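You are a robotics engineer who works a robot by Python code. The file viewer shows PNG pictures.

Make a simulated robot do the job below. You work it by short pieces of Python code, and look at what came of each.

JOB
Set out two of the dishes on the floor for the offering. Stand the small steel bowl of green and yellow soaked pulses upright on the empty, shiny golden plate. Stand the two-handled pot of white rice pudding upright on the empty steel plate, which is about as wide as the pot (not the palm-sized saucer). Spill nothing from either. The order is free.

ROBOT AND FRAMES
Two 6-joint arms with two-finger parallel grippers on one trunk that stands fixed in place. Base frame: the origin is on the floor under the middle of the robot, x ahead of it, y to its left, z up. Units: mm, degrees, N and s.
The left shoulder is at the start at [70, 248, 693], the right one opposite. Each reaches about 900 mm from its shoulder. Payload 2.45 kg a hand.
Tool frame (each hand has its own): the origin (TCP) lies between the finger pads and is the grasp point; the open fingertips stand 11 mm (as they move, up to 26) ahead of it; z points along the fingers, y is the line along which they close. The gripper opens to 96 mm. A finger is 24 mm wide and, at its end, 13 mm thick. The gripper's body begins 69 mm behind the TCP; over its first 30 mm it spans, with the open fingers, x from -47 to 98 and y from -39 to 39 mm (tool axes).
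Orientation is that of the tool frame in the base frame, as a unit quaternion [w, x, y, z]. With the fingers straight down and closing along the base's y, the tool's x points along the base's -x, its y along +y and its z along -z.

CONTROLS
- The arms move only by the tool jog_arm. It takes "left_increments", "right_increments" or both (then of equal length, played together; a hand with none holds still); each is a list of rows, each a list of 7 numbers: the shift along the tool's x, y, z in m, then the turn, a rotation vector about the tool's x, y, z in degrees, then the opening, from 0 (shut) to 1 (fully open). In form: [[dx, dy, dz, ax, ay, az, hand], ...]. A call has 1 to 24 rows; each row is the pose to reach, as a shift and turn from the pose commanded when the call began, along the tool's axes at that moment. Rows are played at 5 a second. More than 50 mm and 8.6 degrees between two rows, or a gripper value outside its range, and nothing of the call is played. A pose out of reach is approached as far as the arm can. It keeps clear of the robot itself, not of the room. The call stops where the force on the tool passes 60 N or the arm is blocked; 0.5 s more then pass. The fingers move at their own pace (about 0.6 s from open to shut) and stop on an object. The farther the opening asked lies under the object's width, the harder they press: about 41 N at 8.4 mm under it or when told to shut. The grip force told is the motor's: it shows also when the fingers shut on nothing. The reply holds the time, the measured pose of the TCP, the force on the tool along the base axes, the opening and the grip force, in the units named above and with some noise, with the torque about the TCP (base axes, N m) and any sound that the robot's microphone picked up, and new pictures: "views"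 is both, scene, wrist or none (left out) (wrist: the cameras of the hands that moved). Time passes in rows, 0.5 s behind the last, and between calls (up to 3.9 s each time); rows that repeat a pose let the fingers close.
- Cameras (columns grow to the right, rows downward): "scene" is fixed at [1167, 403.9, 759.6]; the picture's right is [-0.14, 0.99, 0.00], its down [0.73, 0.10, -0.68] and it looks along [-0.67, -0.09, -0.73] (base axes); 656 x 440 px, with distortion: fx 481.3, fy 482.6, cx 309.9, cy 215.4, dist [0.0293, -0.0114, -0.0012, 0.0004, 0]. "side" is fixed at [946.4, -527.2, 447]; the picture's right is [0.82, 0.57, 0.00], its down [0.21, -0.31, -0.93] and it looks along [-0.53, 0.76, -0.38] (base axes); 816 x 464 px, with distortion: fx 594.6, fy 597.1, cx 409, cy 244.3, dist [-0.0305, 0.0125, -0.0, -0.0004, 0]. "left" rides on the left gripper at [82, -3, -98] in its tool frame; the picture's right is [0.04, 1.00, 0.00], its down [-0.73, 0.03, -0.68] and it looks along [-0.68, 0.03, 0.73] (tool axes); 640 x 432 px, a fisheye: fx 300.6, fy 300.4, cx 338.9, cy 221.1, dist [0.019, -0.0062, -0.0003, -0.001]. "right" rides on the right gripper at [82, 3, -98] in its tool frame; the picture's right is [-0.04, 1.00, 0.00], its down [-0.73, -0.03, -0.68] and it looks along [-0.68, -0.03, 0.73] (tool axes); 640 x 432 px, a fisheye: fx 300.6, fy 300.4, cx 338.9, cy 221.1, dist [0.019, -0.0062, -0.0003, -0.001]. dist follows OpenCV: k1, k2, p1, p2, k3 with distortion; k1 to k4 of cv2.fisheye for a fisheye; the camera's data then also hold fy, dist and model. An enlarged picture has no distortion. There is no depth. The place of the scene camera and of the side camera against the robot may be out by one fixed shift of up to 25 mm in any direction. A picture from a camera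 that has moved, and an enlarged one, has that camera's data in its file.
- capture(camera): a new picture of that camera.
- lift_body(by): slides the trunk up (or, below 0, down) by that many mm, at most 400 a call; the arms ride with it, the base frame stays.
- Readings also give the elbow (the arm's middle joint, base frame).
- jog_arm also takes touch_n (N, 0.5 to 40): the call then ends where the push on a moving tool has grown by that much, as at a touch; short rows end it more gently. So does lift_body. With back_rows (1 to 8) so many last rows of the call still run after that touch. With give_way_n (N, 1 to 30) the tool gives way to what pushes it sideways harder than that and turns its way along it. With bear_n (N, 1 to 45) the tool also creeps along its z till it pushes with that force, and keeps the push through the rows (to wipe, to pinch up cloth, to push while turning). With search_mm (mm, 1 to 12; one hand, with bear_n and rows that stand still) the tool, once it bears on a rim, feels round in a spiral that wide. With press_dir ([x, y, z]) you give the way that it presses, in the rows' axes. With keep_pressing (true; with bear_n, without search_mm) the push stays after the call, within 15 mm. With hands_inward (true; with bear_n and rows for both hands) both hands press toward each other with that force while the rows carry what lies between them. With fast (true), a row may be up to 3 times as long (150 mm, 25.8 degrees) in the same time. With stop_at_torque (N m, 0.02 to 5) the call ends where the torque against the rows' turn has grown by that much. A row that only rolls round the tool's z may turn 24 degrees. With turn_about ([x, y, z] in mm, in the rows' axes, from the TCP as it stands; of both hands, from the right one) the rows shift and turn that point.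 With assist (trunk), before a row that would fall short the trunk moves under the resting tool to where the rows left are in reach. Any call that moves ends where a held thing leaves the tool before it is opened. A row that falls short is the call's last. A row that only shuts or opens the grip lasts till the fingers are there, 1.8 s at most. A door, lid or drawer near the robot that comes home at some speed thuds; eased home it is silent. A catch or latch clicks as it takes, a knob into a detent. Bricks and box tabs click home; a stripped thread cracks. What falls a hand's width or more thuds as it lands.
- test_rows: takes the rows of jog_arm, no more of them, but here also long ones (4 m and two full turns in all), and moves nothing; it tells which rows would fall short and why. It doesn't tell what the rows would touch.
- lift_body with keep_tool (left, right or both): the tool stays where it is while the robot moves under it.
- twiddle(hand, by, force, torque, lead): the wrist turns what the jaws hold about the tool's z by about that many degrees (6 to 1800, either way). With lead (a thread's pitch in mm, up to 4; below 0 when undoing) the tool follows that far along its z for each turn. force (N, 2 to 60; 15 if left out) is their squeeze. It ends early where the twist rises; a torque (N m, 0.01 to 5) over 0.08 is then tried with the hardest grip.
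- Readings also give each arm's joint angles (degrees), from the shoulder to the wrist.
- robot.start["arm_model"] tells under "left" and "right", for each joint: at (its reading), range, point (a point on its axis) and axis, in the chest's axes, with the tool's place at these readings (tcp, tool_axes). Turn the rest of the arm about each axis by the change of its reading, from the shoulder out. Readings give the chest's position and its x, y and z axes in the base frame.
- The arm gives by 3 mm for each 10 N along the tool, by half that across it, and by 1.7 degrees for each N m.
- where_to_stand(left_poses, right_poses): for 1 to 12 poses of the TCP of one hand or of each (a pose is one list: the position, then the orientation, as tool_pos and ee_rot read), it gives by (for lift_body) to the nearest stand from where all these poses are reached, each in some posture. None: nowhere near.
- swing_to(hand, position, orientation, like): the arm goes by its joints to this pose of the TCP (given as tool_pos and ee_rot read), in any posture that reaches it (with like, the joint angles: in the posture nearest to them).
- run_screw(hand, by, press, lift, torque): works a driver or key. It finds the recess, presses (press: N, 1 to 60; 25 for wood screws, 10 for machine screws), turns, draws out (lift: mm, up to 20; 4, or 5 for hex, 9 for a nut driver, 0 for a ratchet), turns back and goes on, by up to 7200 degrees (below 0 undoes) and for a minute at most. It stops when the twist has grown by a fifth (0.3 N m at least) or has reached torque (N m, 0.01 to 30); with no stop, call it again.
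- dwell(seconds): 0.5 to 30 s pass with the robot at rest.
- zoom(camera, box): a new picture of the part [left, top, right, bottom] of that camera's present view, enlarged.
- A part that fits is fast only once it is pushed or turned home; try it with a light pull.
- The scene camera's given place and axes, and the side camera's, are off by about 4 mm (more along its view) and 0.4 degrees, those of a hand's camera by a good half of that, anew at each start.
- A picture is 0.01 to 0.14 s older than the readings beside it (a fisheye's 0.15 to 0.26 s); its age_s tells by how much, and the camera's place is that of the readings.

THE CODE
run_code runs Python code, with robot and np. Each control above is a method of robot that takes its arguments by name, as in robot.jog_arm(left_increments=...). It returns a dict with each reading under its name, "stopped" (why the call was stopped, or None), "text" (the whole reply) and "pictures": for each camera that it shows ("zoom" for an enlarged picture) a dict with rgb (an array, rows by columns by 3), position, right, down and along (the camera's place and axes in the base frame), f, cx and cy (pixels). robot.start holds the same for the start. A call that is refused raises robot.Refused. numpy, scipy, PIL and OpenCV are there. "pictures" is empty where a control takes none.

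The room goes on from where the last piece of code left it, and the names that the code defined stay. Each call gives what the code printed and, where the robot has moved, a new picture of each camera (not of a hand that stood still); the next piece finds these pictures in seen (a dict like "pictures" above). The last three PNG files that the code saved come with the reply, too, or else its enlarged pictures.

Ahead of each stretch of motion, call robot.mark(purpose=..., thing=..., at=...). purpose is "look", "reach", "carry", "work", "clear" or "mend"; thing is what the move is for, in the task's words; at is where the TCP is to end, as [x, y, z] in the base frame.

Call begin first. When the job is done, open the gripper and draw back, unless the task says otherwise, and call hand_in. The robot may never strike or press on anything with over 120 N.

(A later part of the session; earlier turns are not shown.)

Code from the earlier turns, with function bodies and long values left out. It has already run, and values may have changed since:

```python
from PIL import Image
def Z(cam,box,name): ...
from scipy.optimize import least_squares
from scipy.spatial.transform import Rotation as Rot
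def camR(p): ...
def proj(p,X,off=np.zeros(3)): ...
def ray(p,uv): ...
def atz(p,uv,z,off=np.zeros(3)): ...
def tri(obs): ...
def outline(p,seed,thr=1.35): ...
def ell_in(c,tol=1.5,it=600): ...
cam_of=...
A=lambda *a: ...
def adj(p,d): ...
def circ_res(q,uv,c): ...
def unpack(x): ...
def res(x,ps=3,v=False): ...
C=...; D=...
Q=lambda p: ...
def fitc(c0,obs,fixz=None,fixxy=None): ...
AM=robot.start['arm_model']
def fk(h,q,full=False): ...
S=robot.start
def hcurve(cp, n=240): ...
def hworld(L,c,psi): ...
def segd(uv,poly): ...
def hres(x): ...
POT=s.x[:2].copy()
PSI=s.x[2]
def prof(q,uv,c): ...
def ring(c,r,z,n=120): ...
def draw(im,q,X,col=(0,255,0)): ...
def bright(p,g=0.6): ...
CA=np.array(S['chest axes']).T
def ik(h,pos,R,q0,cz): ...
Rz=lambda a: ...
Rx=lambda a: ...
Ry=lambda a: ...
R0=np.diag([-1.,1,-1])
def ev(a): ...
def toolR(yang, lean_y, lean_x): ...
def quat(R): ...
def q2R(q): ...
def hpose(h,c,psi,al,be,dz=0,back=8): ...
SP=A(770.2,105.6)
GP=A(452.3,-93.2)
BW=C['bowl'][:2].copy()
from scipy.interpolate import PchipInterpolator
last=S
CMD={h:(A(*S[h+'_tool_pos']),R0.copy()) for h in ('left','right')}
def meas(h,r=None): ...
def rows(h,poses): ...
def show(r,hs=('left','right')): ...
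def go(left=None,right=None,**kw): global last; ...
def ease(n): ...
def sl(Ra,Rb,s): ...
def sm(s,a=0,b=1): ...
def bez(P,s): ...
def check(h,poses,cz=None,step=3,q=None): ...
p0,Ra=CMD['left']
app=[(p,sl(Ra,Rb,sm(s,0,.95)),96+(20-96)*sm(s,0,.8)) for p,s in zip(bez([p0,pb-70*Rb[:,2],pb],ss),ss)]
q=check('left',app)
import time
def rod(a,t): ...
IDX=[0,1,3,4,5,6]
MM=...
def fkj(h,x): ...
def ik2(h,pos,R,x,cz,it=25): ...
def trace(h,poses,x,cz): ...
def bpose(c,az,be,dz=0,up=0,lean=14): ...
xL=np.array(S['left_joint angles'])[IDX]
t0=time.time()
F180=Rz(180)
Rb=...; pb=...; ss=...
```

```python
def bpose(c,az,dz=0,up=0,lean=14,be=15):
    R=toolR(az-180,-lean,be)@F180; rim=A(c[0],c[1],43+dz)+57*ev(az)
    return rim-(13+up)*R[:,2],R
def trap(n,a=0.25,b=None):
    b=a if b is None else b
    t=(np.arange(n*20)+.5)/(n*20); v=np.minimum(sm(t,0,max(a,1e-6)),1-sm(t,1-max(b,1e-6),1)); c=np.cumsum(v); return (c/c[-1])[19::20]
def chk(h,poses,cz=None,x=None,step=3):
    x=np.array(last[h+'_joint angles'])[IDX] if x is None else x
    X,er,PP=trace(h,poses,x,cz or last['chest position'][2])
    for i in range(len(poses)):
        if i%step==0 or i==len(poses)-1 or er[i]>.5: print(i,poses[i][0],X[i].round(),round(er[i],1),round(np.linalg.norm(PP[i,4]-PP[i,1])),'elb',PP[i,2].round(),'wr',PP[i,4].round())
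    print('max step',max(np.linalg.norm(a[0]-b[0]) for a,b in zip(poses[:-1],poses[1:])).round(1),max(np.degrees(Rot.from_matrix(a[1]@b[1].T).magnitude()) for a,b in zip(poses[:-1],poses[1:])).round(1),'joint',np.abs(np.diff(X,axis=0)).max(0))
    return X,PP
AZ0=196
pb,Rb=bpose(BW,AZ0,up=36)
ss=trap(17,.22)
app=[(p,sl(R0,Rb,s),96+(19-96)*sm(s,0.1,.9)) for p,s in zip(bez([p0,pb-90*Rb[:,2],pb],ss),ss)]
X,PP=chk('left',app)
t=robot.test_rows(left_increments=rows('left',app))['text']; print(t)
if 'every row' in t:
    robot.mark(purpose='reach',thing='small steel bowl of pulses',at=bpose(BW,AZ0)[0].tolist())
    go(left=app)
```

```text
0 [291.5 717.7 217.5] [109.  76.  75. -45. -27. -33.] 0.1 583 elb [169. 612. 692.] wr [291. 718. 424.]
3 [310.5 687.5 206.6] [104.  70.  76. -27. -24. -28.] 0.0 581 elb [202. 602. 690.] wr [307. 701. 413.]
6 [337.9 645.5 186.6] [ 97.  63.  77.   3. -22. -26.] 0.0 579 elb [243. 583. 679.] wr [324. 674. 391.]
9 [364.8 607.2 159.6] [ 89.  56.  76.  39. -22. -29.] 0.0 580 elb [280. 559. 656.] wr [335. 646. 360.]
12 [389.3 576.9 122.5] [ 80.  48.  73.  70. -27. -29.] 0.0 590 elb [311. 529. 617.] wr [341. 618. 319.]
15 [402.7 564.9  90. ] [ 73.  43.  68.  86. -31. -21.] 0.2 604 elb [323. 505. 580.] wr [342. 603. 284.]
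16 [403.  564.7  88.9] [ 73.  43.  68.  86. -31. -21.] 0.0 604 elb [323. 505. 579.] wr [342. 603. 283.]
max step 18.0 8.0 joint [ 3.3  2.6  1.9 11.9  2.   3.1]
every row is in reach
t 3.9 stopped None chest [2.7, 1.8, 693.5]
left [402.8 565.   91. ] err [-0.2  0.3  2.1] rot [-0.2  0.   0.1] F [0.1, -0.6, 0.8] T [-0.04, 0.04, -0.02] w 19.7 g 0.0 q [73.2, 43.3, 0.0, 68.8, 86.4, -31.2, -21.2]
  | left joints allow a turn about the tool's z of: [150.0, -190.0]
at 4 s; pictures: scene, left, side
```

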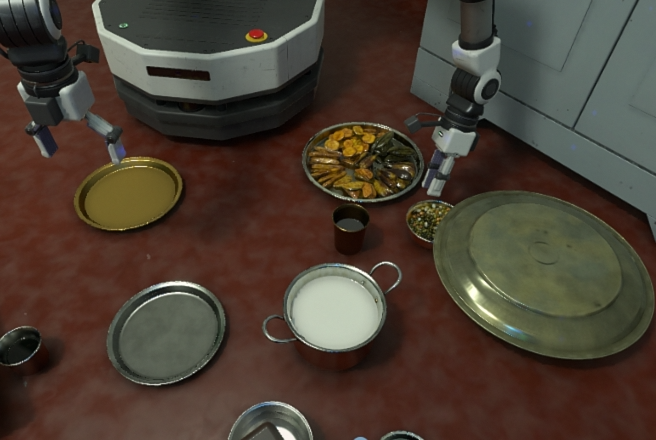

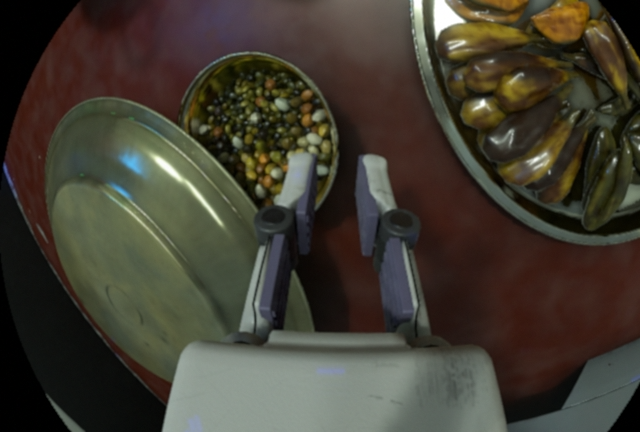

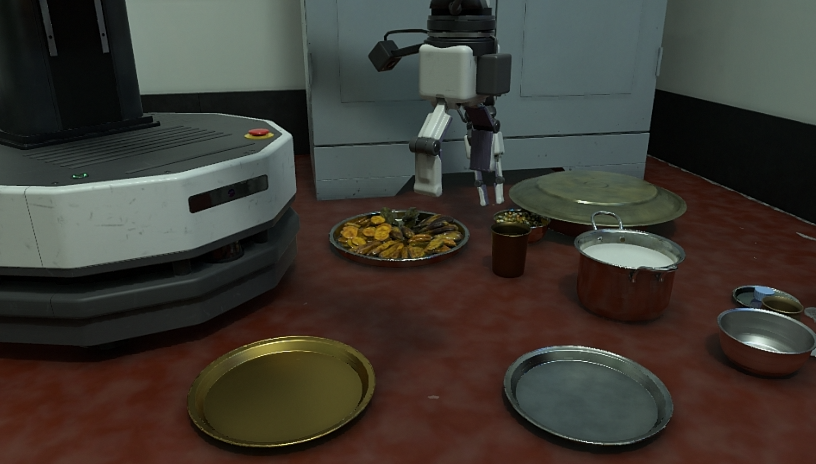

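```python
KEEP=[]
def ZZ(cam,box):
    p=robot.zoom(camera=cam,box=[int(b) for b in box])['pictures']['zoom']; cam_of[id(p)]=cam; KEEP.append(p)
    return adj(p,D[cam]) if cam in('scene','side') else p
def fingers(im,q,p,R,w,tip=25.5,col=(255,255,0)):
    for sg in (1,-1):
        y=sg*w/2
        draw(im,q,p+A((12,y,-15),(12,y,tip),(-12,y,tip),(-12,y,-15))@R.T,col)
        draw(im,q,p+A((12,y,tip),(12,y+sg*13,tip),(-12,y+sg*13,tip),(-12,y,tip))@R.T,col)
pm,Rm=meas('left')
za=ZZ('left',[170,40,420,260]); zb=ZZ('side',[465,165,555,235]); zc=ZZ('scene',[395,160,470,250])
for nm,q in (('a',za),('b',zb),('c',zc)):
    im=bright(q,.8); draw(im,q,ring(BW,58.8,43.3)); fingers(im,q,pm,Rm,19.7); draw(im,q,ring(C['cover'],188.6,59.5,400),(0,255,255)) if nm!='a' else None
    Image.fromarray(im).save(nm+'.png')
```

```text
at 4 s; pictures: a.png, b.png, c.png
```

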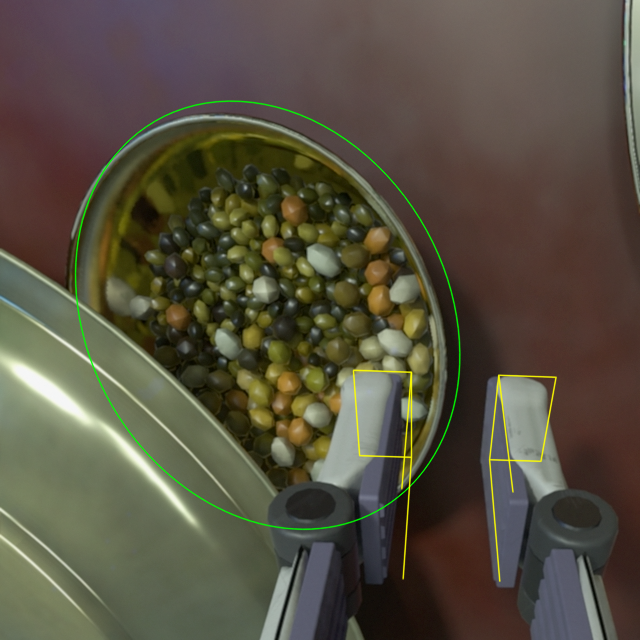

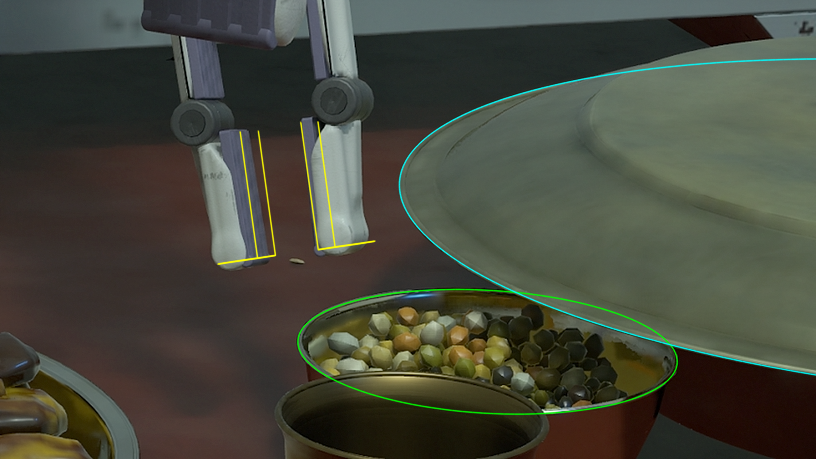

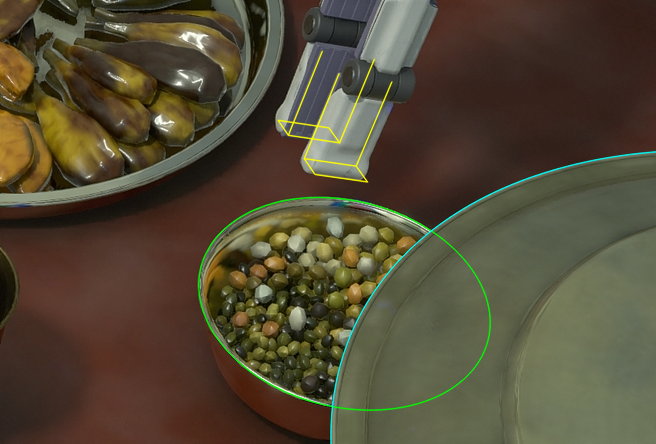

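```python
ss=trap(7,.3)
r=go(left=[(*bpose(BW,AZ0,up=36*(1-s)),19) for s in ss],touch_n=4)
za=ZZ('left',[170,40,420,260]); zb=ZZ('side',[475,180,565,250]); zc=ZZ('scene',[395,170,470,255])
```

```text
t 6.7 stopped None chest [2.7, 1.8, 693.6]
left [412.8 558.2  58.4] err [-0.9  0.2  3.2] rot [-0.1 -0.   0. ] F [-1.1, -0.7, -0.7] T [0.01, 0.01, -0.01] w 19.7 g 0.0 q [65.9, 38.7, 0.0, 60.2, 87.8, -33.6, -15.6]
  | left joints allow a turn about the tool's z of: [150.0, -180.0]
at 7 s; pictures: scene, left, side, 038_zoom.png, 039_zoom.png, 040_zoom.png
```

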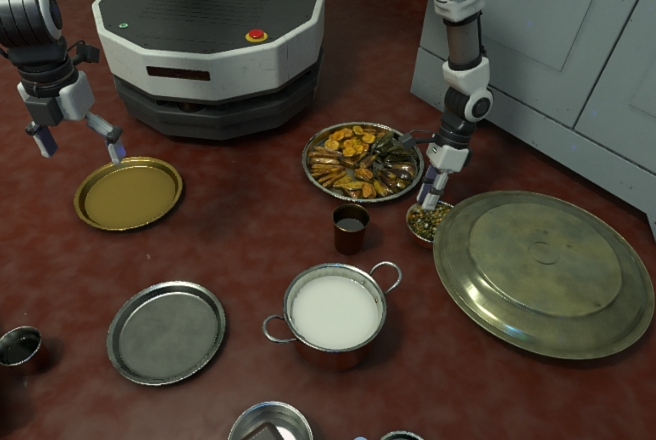

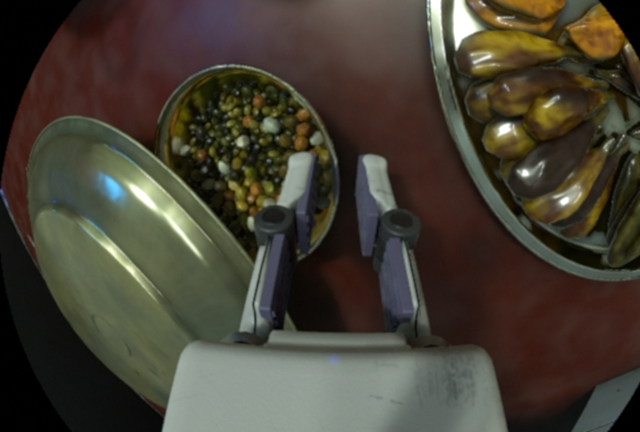

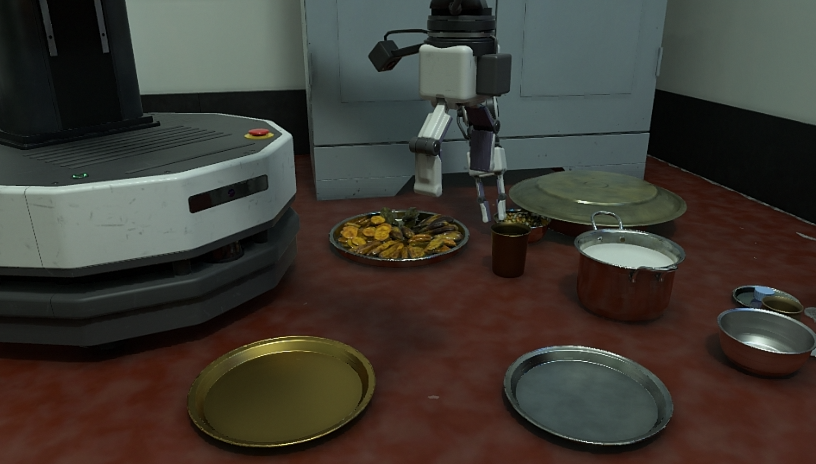

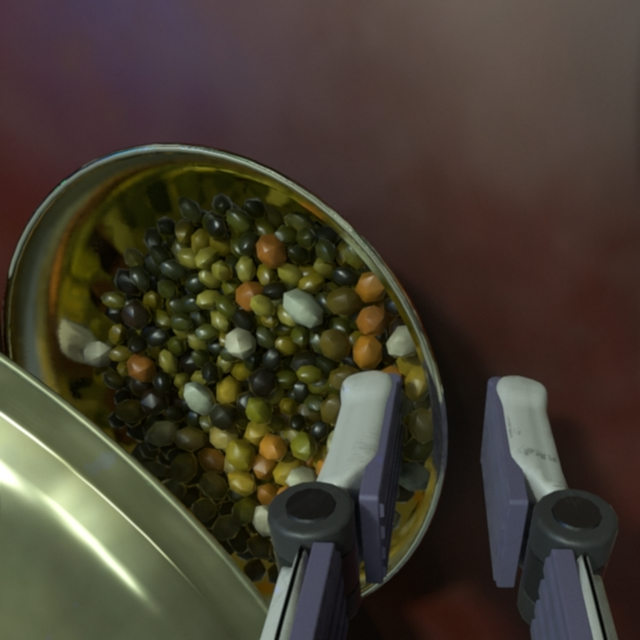

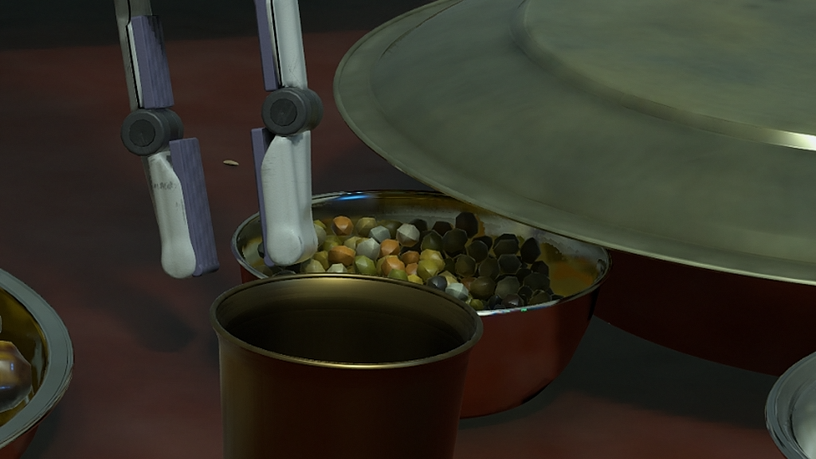

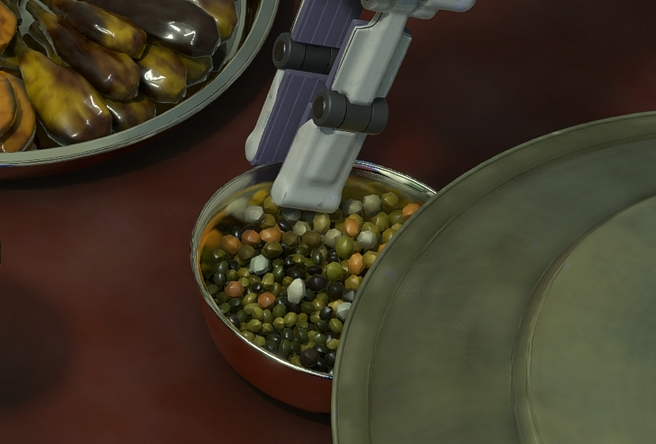

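```python
r=go(left=[(*bpose(BW,AZ0,dz=-2),19),(*bpose(BW,AZ0,dz=-4),19)],touch_n=4)
if not r['stopped']:
    pg,Rg=CMD['left']
    r=go(left=[(pg,Rg,13),(pg,Rg,0),(pg,Rg,0)])
za=ZZ('left',[170,40,420,260]); zb=ZZ('side',[475,180,565,250]); zc=ZZ('scene',[395,170,470,255])
for nm,q in (('a',za),('b',zb),('c',zc)):
    im=bright(q,.8); draw(im,q,ring(BW,58.8,43.3)); Image.fromarray(im).save(nm+'.png')
```

```text
t 7.8 stopped None chest [2.7, 1.8, 693.6]
left [412.5 558.6  54.1] err [-1.2  0.6  2.9] rot [-0.1 -0.   0. ] F [0.6, -0.9, 1.0] T [0.0, -0.02, -0.01] w 19.7 g 0.0 q [65.1, 38.3, 0.0, 59.1, 87.8, -33.9, -14.9]
  | left joints allow a turn about the tool's z of: [150.0, -180.0]
t 9.2 stopped None chest [2.8, 2.2, 692.4]
left [414.1 558.9  54.8] err [0.4 0.9 3.6] rot [-0.3 -0.5 -0. ] F [1.0, -1.3, 2.7] T [-0.06, -0.35, 0.0] w 5.4 g 39.6 q [64.9, 38.3, 0.0, 59.0, 88.4, -34.4, -15.5]
  | left joints allow a turn about the tool's z of: [150.0, -180.0]
at 11 s; pictures: scene, left, side, a.png, b.png, c.png
```

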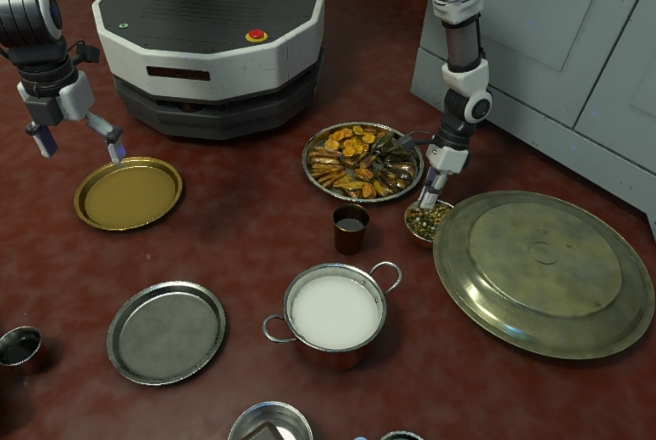

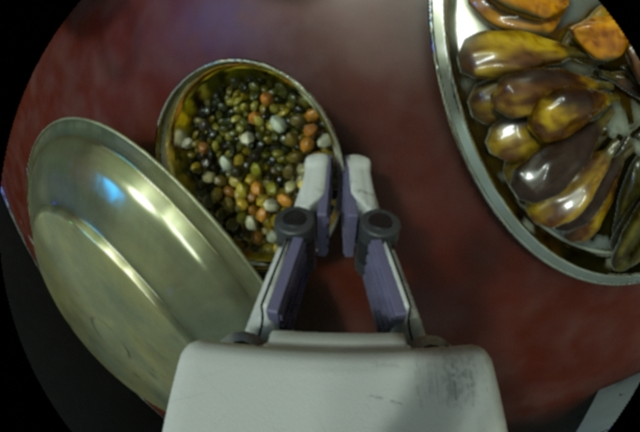

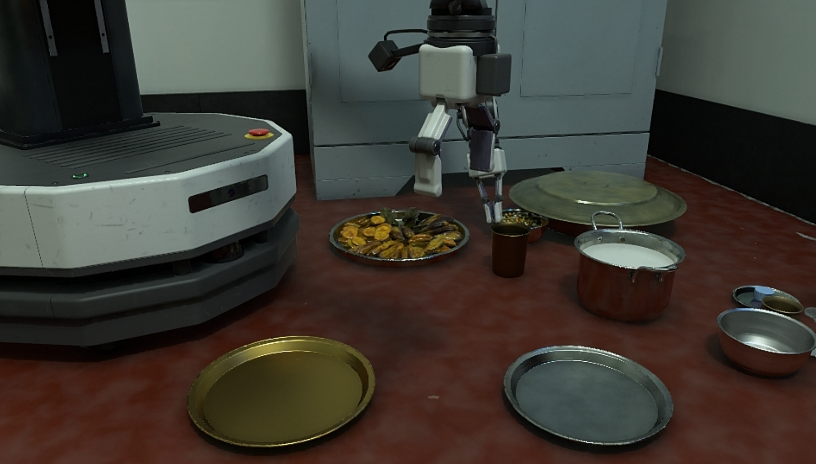

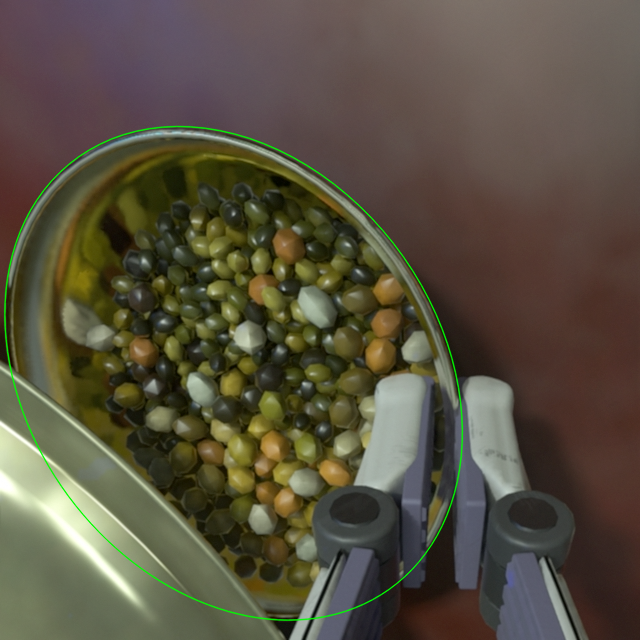

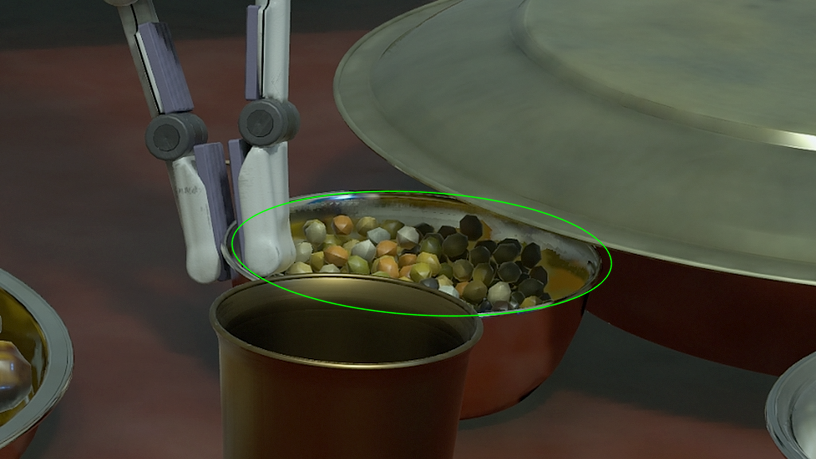

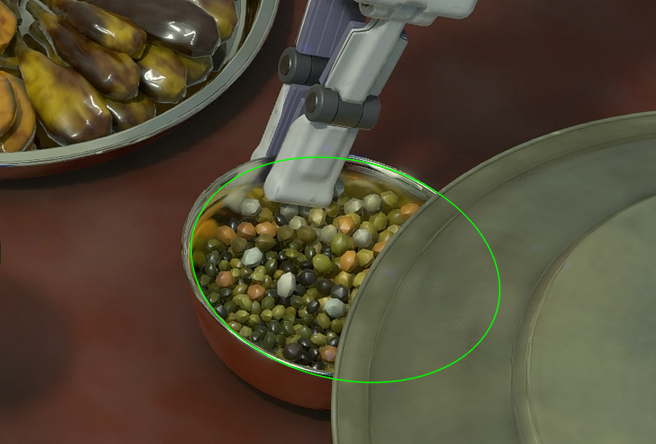

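```python
robot.mark(purpose='carry',thing='small steel bowl of pulses',at=bpose(GP,98,3)[0].tolist())
B1=BW+[-3,-62]
ps=[(*bpose(BW,AZ0,dz=-4+4*s,lean=14+4*s),0) for s in (.3,.75)]
ps+=[(*bpose(BW+(B1-BW)*s,AZ0-7*s,dz=0.5,lean=18),0) for s in trap(8,.35)]
r=go(left=ps)
za=ZZ('left',[150,40,400,280]); zb=ZZ('side',[460,185,560,260]); zc=ZZ('scene',[365,175,450,260])
```

```text
t 13.7 stopped None chest [3.1, 2.4, 692.3]
left [407.3 502.2  57.3] err [-1.4 -0.9  1.9] rot [0.  0.1 0.1] F [-0.6, -0.1, -3.1] T [-0.03, 0.11, -0.01] w 5.2 g 39.5 q [68.9, 36.0, 0.0, 71.5, 105.4, -34.5, -41.4]
  | left joints allow a turn about the tool's z of: [130.0, -210.0]
at 15 s; pictures: scene, left, side, 049_zoom.png, 050_zoom.png, 051_zoom.png
```

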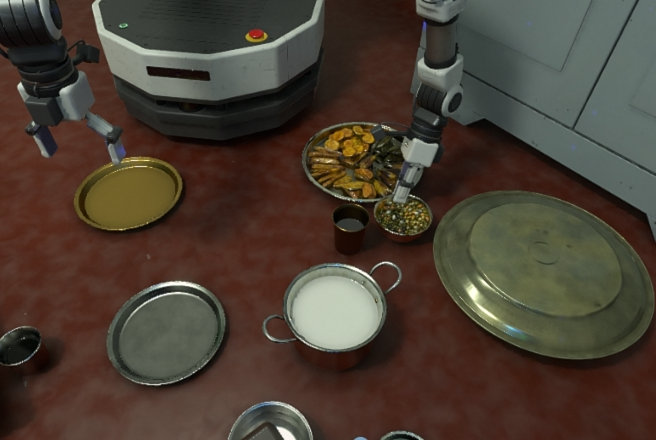

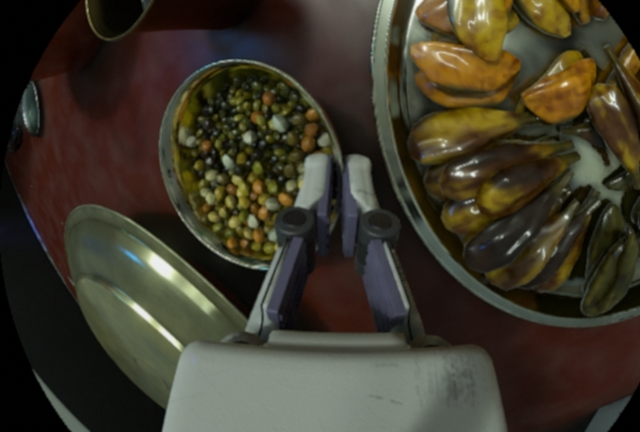

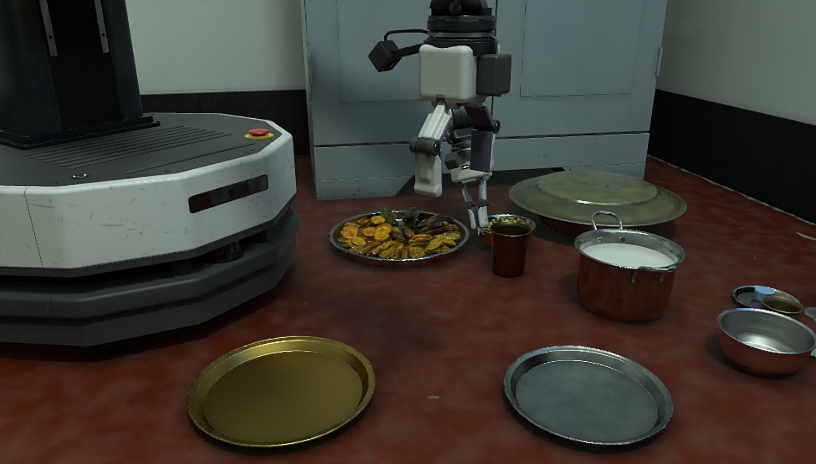

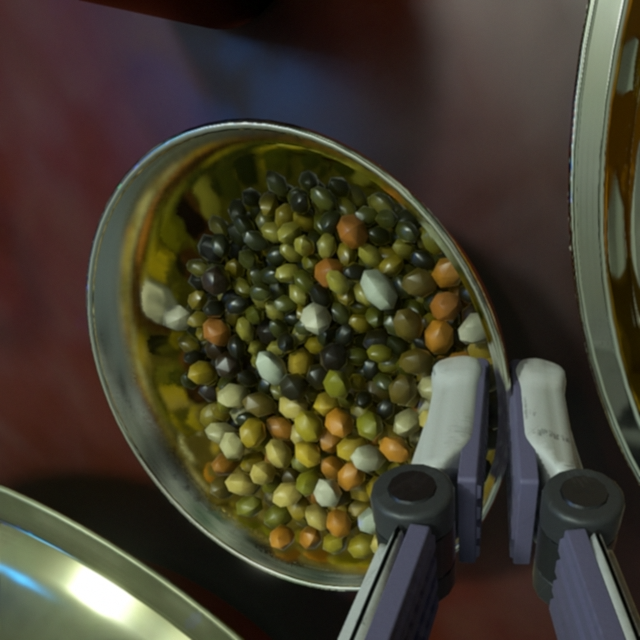

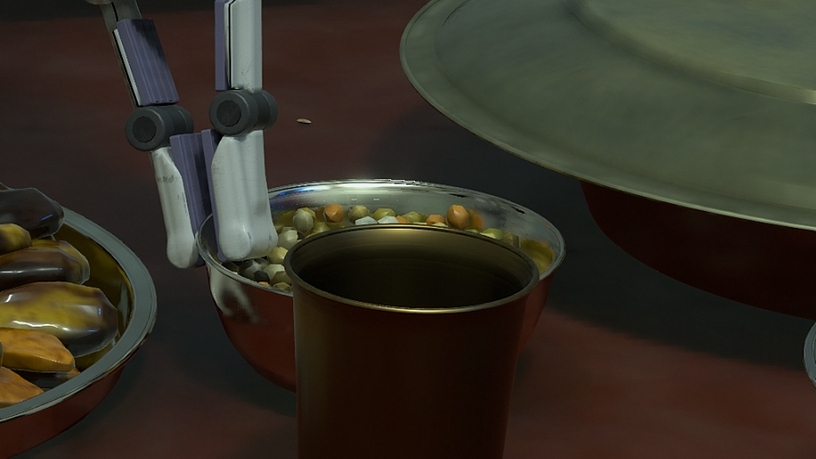

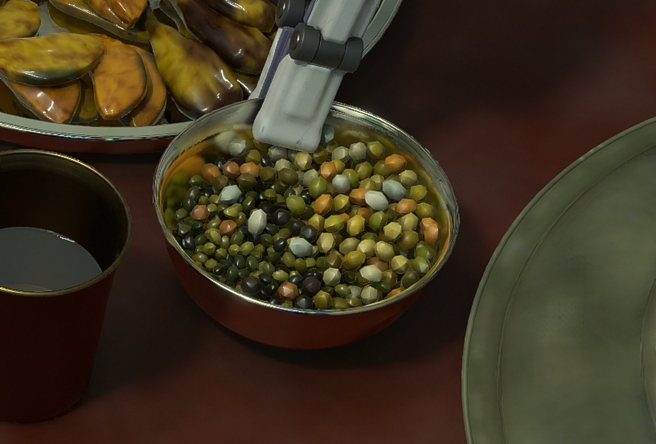

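```python
def ring3(x,r,n=300):
    return x[:3]+ring((0,0),r,0,n)@Rot.from_rotvec(np.radians([x[3],x[4],0])).as_matrix().T
def fit3(x0,r,obs):
    def f(x):
        W=ring3(x,r); return np.concatenate([segd(A(*uv),proj(q,W))*((x[:3]-q['position'])@q['along'])/q['f'] for q,uv in obs])
    s=least_squares(f,np.array(x0,float)); return s.x,round(float(np.sqrt(np.mean(s.fun**2))),2)
ob=[(zc,[(153,195),(165,152),(200,118),(245,101),(340,103),(390,122),(435,160),(460,215),(445,262),(400,298),(320,314),(250,302),(190,263),(163,228)]),(zb,[(197,238),(207,218),(280,186),(360,179),(450,186),(520,204),(555,226),(565,248),(550,273),(210,263),(250,283),(285,293)])]
x,e=fit3([467,504,49,0,0],58.8,ob); print(x,e)
xa,e=fit3(x,58.8,[(za,[(87,290),(105,210),(160,145),(240,121),(320,135),(400,185),(465,260),(502,340),(100,380),(145,470),(220,548),(300,584),(350,591)])]); print(xa,e)
print('cover gap',np.linalg.norm(x[:2]-C['cover'][:2])-188.6-58.8,'cup gap',np.linalg.norm(x[:2]-[524.4,401.9])-36-58.8)
```

```text
[466.5 505.6  49.    0.9  -0.8] 0.27
[468.5 509.1  48.8   0.9  -1.3] 0.18
cover gap 15.38036342345616 cup gap 23.960850649940355
at 15 s; pictures: none, as the robot has not moved
```

```python
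Rbw=Rot.from_rotvec(np.radians([0.9,-1.0,0])).as_matrix(); b0=x[:3]-43.3*Rbw[:,2]
relp=Rbw.T@(CMD['left'][0]-b0); relR=Rbw.T@CMD['left'][1]
def bw(b,yaw,Rt=np.eye(3)):
    R=Rz(yaw)@Rt; return np.array(b,float)+R@relp,R@relR
YE=-87
W=A(b0,(462,502,40),(450,480,92),(436,410,116),(436,300,100),(444,150,68),(450,0,48),(452,-70,36),(452.3,-92,15))
d=np.r_[0,np.cumsum(np.linalg.norm(np.diff(W,axis=0),axis=1)**0.6)]
sp=PchipInterpolator(d/d[-1],W); ss=trap(24,.12,.15); cs=sp(ss)
yaws=YE*trap(24,.4,.3)
car=[(*bw(c,y,sl(Rbw,np.eye(3),sm(s,0,.3))),0) for c,y,s in zip(cs,yaws,ss)]
X,PP=chk('left',car,step=2)
print('q2 min',X[:,1].min())
acc=np.diff(np.vstack([b0,b0,cs,cs[-1]]),2,axis=0)*25; print('acc',np.abs(acc).max(0))
def sd(p,a,b): t=np.clip((p-a)@(b-a)/((b-a)@(b-a)),0,1); return np.linalg.norm(p-a-t*(b-a))
for nm,pt in dict(cam=A(563,-4,396),wrist=A(645,-7,505),elbow=A(417,-98,702),fing=A(633,55,300)).items():
    print(nm,min(min(sd(pt,P[2],P[4]),sd(pt,P[4],c[0])) for P,c in zip(PP,car)).round())
print([(round(np.linalg.norm(c[:2]-[524.4,401.9])-95),round(c[2])) for c in cs[:14]])
print('left cam at end',car[-1][0]+car[-1][1]@A(82,-3,-98))
print(robot.test_rows(left_increments=rows('left',car))['text'])
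```

```text
0 [408.4 503.2  57.5] [ 69.  36.  71. 104. -34. -40.] 0.1 597 elb [342. 470. 550.] wr [339. 546. 247.]
2 [403.5 500.4  89.7] [ 76.  40.  79. 103. -32. -46.] 0.0 571 elb [343. 488. 587.] wr [336. 546. 280.]
4 [392.7 484.9 140.4] [ 87.  46.  91. 101. -26. -56.] 0.0 528 elb [330. 518. 643.] wr [330. 536. 330.]
6 [380.7 440.7 164.7] [ 92.  46. 100. 107. -22. -71.] 0.0 491 elb [332. 518. 667.] wr [327. 501. 355.]
8 [382.1 384.7 162.3] [ 91.  38. 103. 113. -24. -80.] 0.0 477 elb [367. 479. 663.] wr [340. 453. 353.]
10 [387.2 321.8 149.2] [ 88.  26. 103. 116. -26. -83.] 0.0 477 elb [405. 416. 648.] wr [359. 397. 339.]
12 [398.1 252.5 131.7] [ 86.  14. 100. 116. -27. -81.] 0.0 491 elb [432. 338. 631.] wr [385. 332. 322.]
14 [411.3 179.9 116.1] [ 84.   2.  94. 110. -25. -74.] 0.0 514 elb [440. 260. 618.] wr [414. 260. 306.]
16 [424.4 102.8 105.5] [ 82.  -9.  86.  95. -22. -58.] 0.1 546 elb [434. 189. 608.] wr [443. 181. 296.]
18 [436.6  34.6  95.8] [ 80. -17.  75.  70. -21. -34.] 0.1 583 elb [418. 140. 593.] wr [468. 109. 286.]
20 [444.4 -17.1  84.7] [ 75. -21.  64.  48. -24. -13.] 0.0 617 elb [401. 113. 571.] wr [484.  53. 275.]
22 [446.8 -33.8  67. ] [ 71. -22.  55.  37. -26.  -4.] 0.0 638 elb [389. 110. 544.] wr [489.  35. 257.]
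23 [446.9 -34.5  65.8] [ 70. -22.  55.  37. -26.  -4.] 0.0 640 elb [389. 110. 542.] wr [490.  34. 256.]
max step 39.5 5.6 joint [ 5.8  6.4  6.3 13.3  3.3 12.6]
q2 min -21.661886447255988
acc [124.2 250.9 240.8]
cam 130.0
wrist 236.0
elbow 249.0
fing 150.0
[(24, 8), (24, 19), (23, 40), (20, 66), (14, 90), (5, 104), (-4, 114), (-7, 116), (1, 112), (20, 105), (47, 98), (78, 90), (112, 81), (148, 72)]
left cam at end [389.3 -15.3 178.2]
every row is in reach
at 20 s; pictures: scene, side
```

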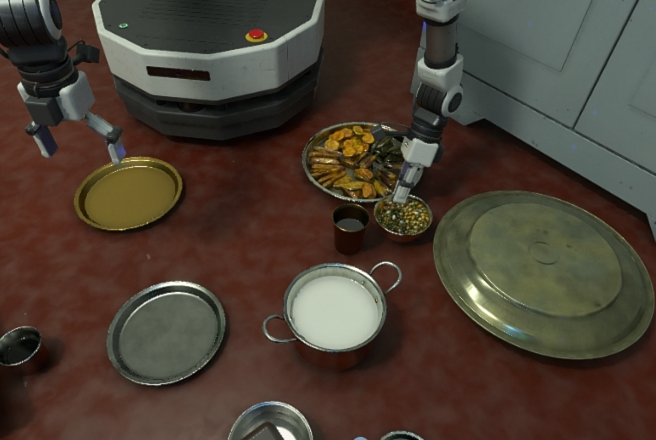

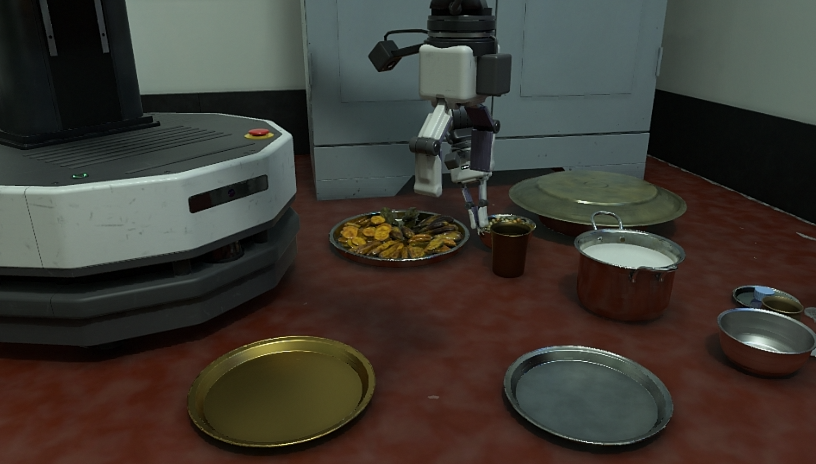

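```python
robot.mark(purpose='carry',thing='small steel bowl of pulses',at=bw((452.3,-92,3),YE)[0].tolist())
r=go(left=car)
zb=ZZ('side',[175,290,390,460]); zc=ZZ('scene',[60,130,200,245])
```

```text
t 25.9 stopped None chest [2.9, -0.7, 693.3]
left [446.3 -34.3  68.2] err [-0.6  0.2  2.4] rot [-0.  -0.   0.1] F [0.2, -0.4, -3.0] T [0.14, 0.0, 0.0] w 5.2 g 40.2 q [71.0, -21.9, 0.0, 55.7, 37.7, -25.6, -4.5]
  | left joints allow a turn about the tool's z of: [170.0, -170.0]
at 27 s; pictures: scene, left, side, 056_zoom.png, 057_zoom.png
```

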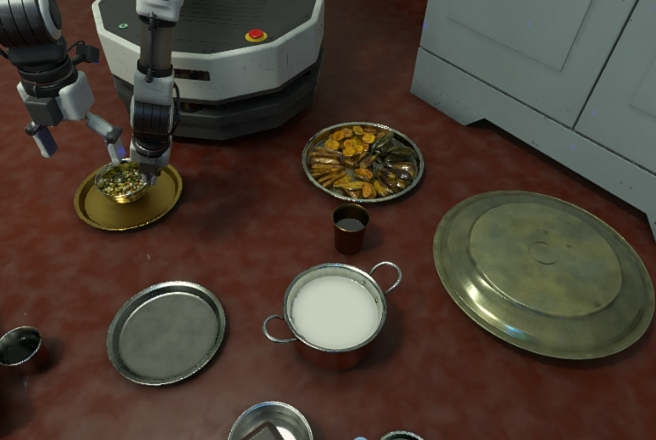

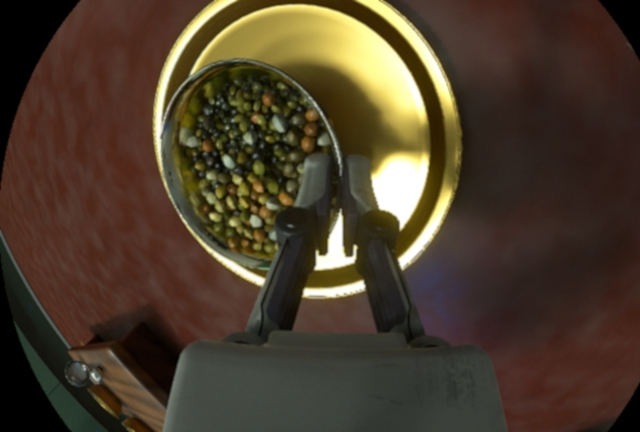

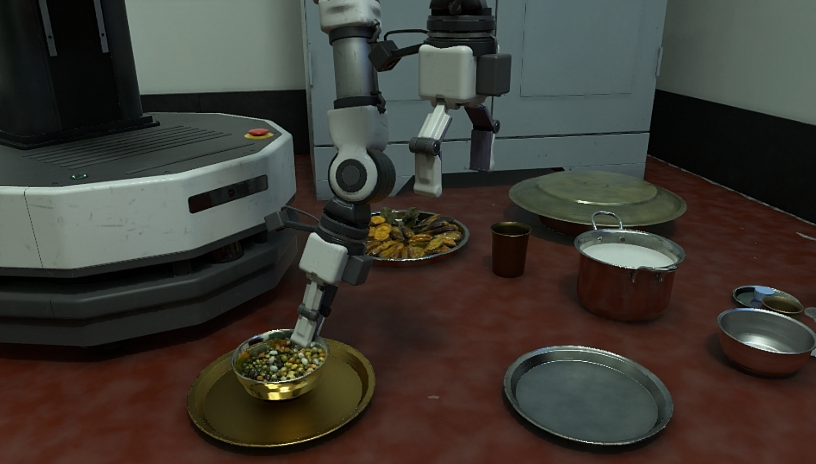

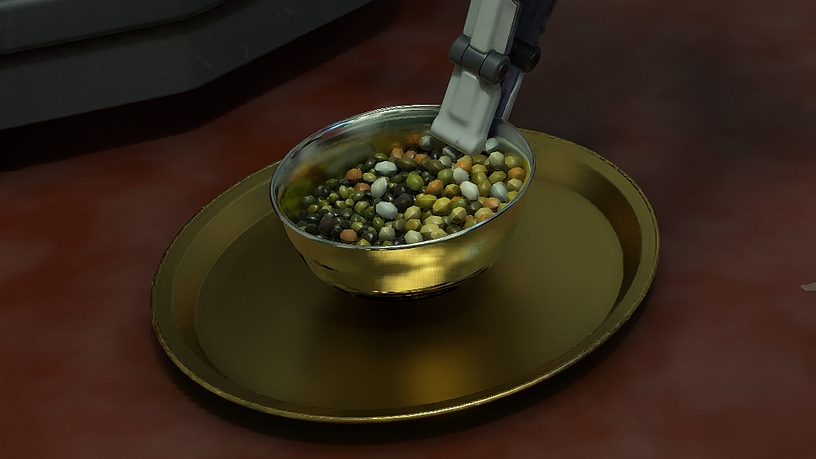

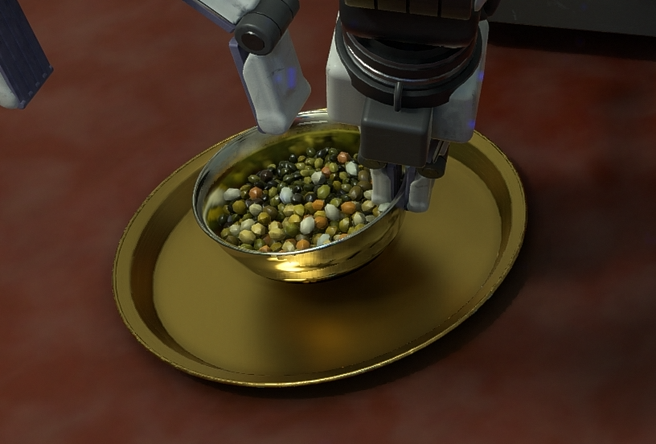

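```python
r=go(left=[(*bw((452.3,-92,z),YE),0) for z in (12,9,6.5,4.5,3,2,1,0)],touch_n=3)
zb=ZZ('side',[175,290,390,460])
```

```text
t 33.5 stopped stopped in row 7 (left hand): the force on the tool changed by as much as was asked; the commanded pose now lies on the row's line, as far along as the tool got chest [2.8, -0.7, 693.3]
left [446.7 -35.6  57.9] err [0. 0. 0.] rot [0. 0. 0.] F [0.4, -0.1, -0.6] T [0.08, -0.11, 0.07] w 5.2 g 39.0 q [68.5, -21.3, 0.0, 52.2, 34.9, -26.2, -2.4]
  | left joints allow a turn about the tool's z of: [170.0, -170.0]
  | stopped in row 7 (left hand): the force on the tool changed by as much as was asked; the commanded pose now lies on the row's line, as far along as the tool got
at 34 s; pictures: scene, left, side, 060_zoom.png
```

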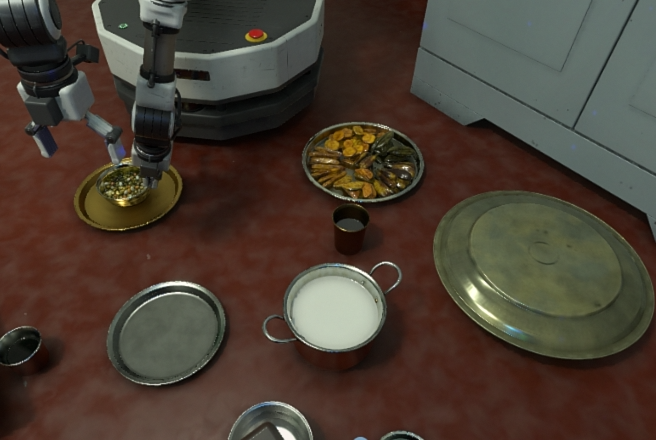

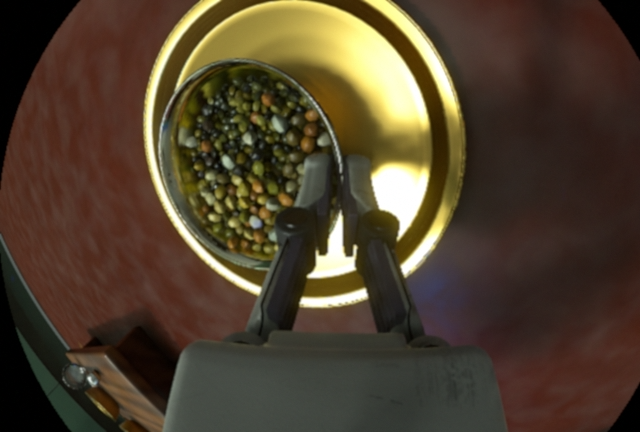

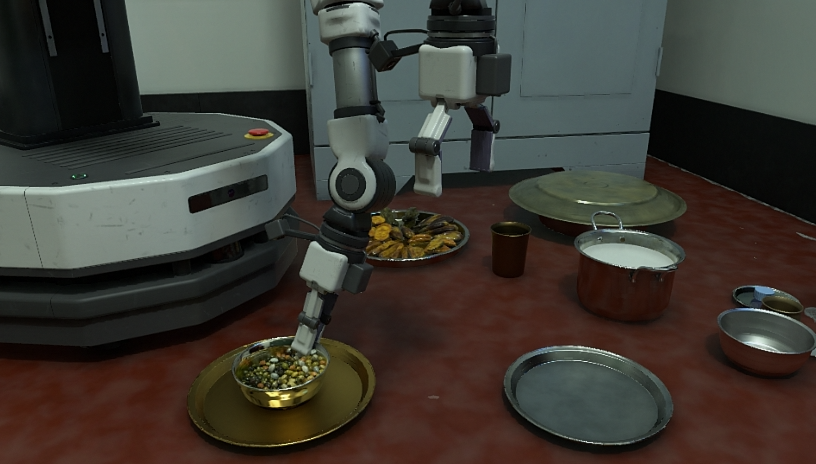

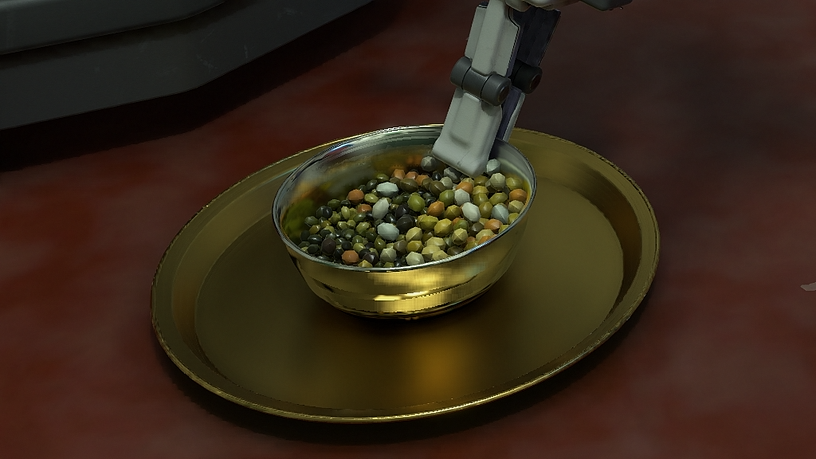

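```python
AL,BL=-8,22
def lp(c,psi,dz=0,up=0):
    p,R=hpose('left',c,psi,AL,BL,dz,6); return p-up*R[:,2],R
pg,Rg=CMD['left']
rel=[(pg,Rg,13),(pg,Rg,18)]+[(pg-u*Rg[:,2],Rg,18) for u in (4,14,28)]
pa=rel[-1][0]; pb,Rb=lp(POT,PSI,up=50)
ss=trap(18,.2,.3)
tr=[(p,sl(Rg,Rb,s),18+10*sm(s,.2,.6)) for p,s in zip(bez([pa,pa+A(8,50,60),pb-70*Rb[:,2]+A(-20,-60,0),pb],ss),ss)]
X,PP=chk('left',rel+tr,step=2)
for nm,pt in dict(cam=A(563,-4,396),wrist=A(645,-7,505),fing=A(633,55,300)).items():
    print(nm,min(min(sd(pt,P[2],P[4]),sd(pt,P[4],c[0])) for P,c in zip(PP,rel+tr)).round())
xx=X[-1]
for cz in (660,620,580,550,517):
    xx,e,P=ik2('left',pb,Rb,xx,cz); print(cz,xx.round(),round(e,1))
robot.mark(purpose='clear',thing='small steel bowl of pulses',at=pa.tolist())
r=go(left=rel)
if not r['stopped'] and abs(r['left_force'][2])<2 and np.abs(X[:,4]).min()>12:
    robot.mark(purpose='reach',thing='near handle of the two-handled pot',at=lp(POT,PSI)[0].tolist())
    r=go(left=tr)
```

```text
0 [446.7 -35.6  57.9] [ 68. -21.  52.  34. -27.  -2.] 0.0 645 elb [384. 112. 532.] wr [489.  33. 248.]
2 [447.5 -34.3  61.6] [ 69. -21.  53.  35. -27.  -3.] 0.0 643 elb [386. 111. 537.] wr [490.  34. 252.]
4 [452.4 -26.3  83.7] [ 74. -22.  59.  41. -26.  -8.] 0.0 629 elb [397. 110. 563.] wr [495.  42. 274.]
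6 [455.7 -12.9  95.6] [ 77. -21.  64.  44. -24. -10.] 0.0 616 elb [404. 112. 582.] wr [494.  52. 288.]
8 [476.7  48.3 126.3] [ 85. -18.  75.  49. -18. -16.] 0.0 584 elb [423. 132. 626.] wr [501.  98. 325.]
10 [504.7 121.4 150.5] [ 90. -12.  81.  44. -13. -13.] 0.0 564 elb [437. 169. 658.] wr [513. 152. 355.]
12 [534.2 195.7 168.6] [93. -5. 83. 22. -8.  6.] 0.1 557 elb [445. 213. 676.] wr [528. 207. 375.]
14 [564.7 270.6 181.4] [ 94.   2.  81. -21.  -8.  45.] 0.1 564 elb [447. 258. 684.] wr [546. 260. 387.]
16 [595.7 346.1 187.8] [ 93.   8.  75. -46. -11.  67.] 0.1 583 elb [443. 299. 677.] wr [565. 314. 390.]
18 [625.9 418.5 183.7] [ 89.  13.  65. -52. -15.  70.] 0.0 614 elb [436. 330. 651.] wr [586. 365. 379.]
20 [643.4 460.2 170. ] [ 83.  14.  54. -48. -18.  67.] 0.0 640 elb [428. 342. 617.] wr [599. 394. 361.]
22 [646.4 467.4 165.2] [ 82.  15.  52. -47. -19.  66.] 0.0 646 elb [425. 344. 607.] wr [602. 399. 355.]
max step 41.0 3.9 joint [ 4.   3.5  5.9 21.6  3.  19.8]
cam 120.0
wrist 220.0
fing 138.0
660 [ 88.  16.  59. -54. -18.  71.] 0.1
620 [ 95.  16.  66. -59. -19.  74.] 0.1
580 [101.  17.  71. -61. -20.  75.] 0.0
550 [105.  18.  75. -62. -22.  75.] 0.0
517 [110.  19.  78. -61. -23.  73.] 0.0
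t 36.7 stopped None chest [2.8, -0.7, 693.3]
left [453.1 -24.5  82.2] err [ 0.7  1.8 -1.5] rot [0. 0. 0.] F [1.6, 0.1, 0.1] T [0.0, 0.0, 0.02] w 18.0 g 0.1 q [73.7, -21.4, 0.0, 59.0, 40.8, -25.8, -7.8]
  | left joints allow a turn about the tool's z of: [160.0, -180.0]
at 37 s; pictures: scene, left, side
```

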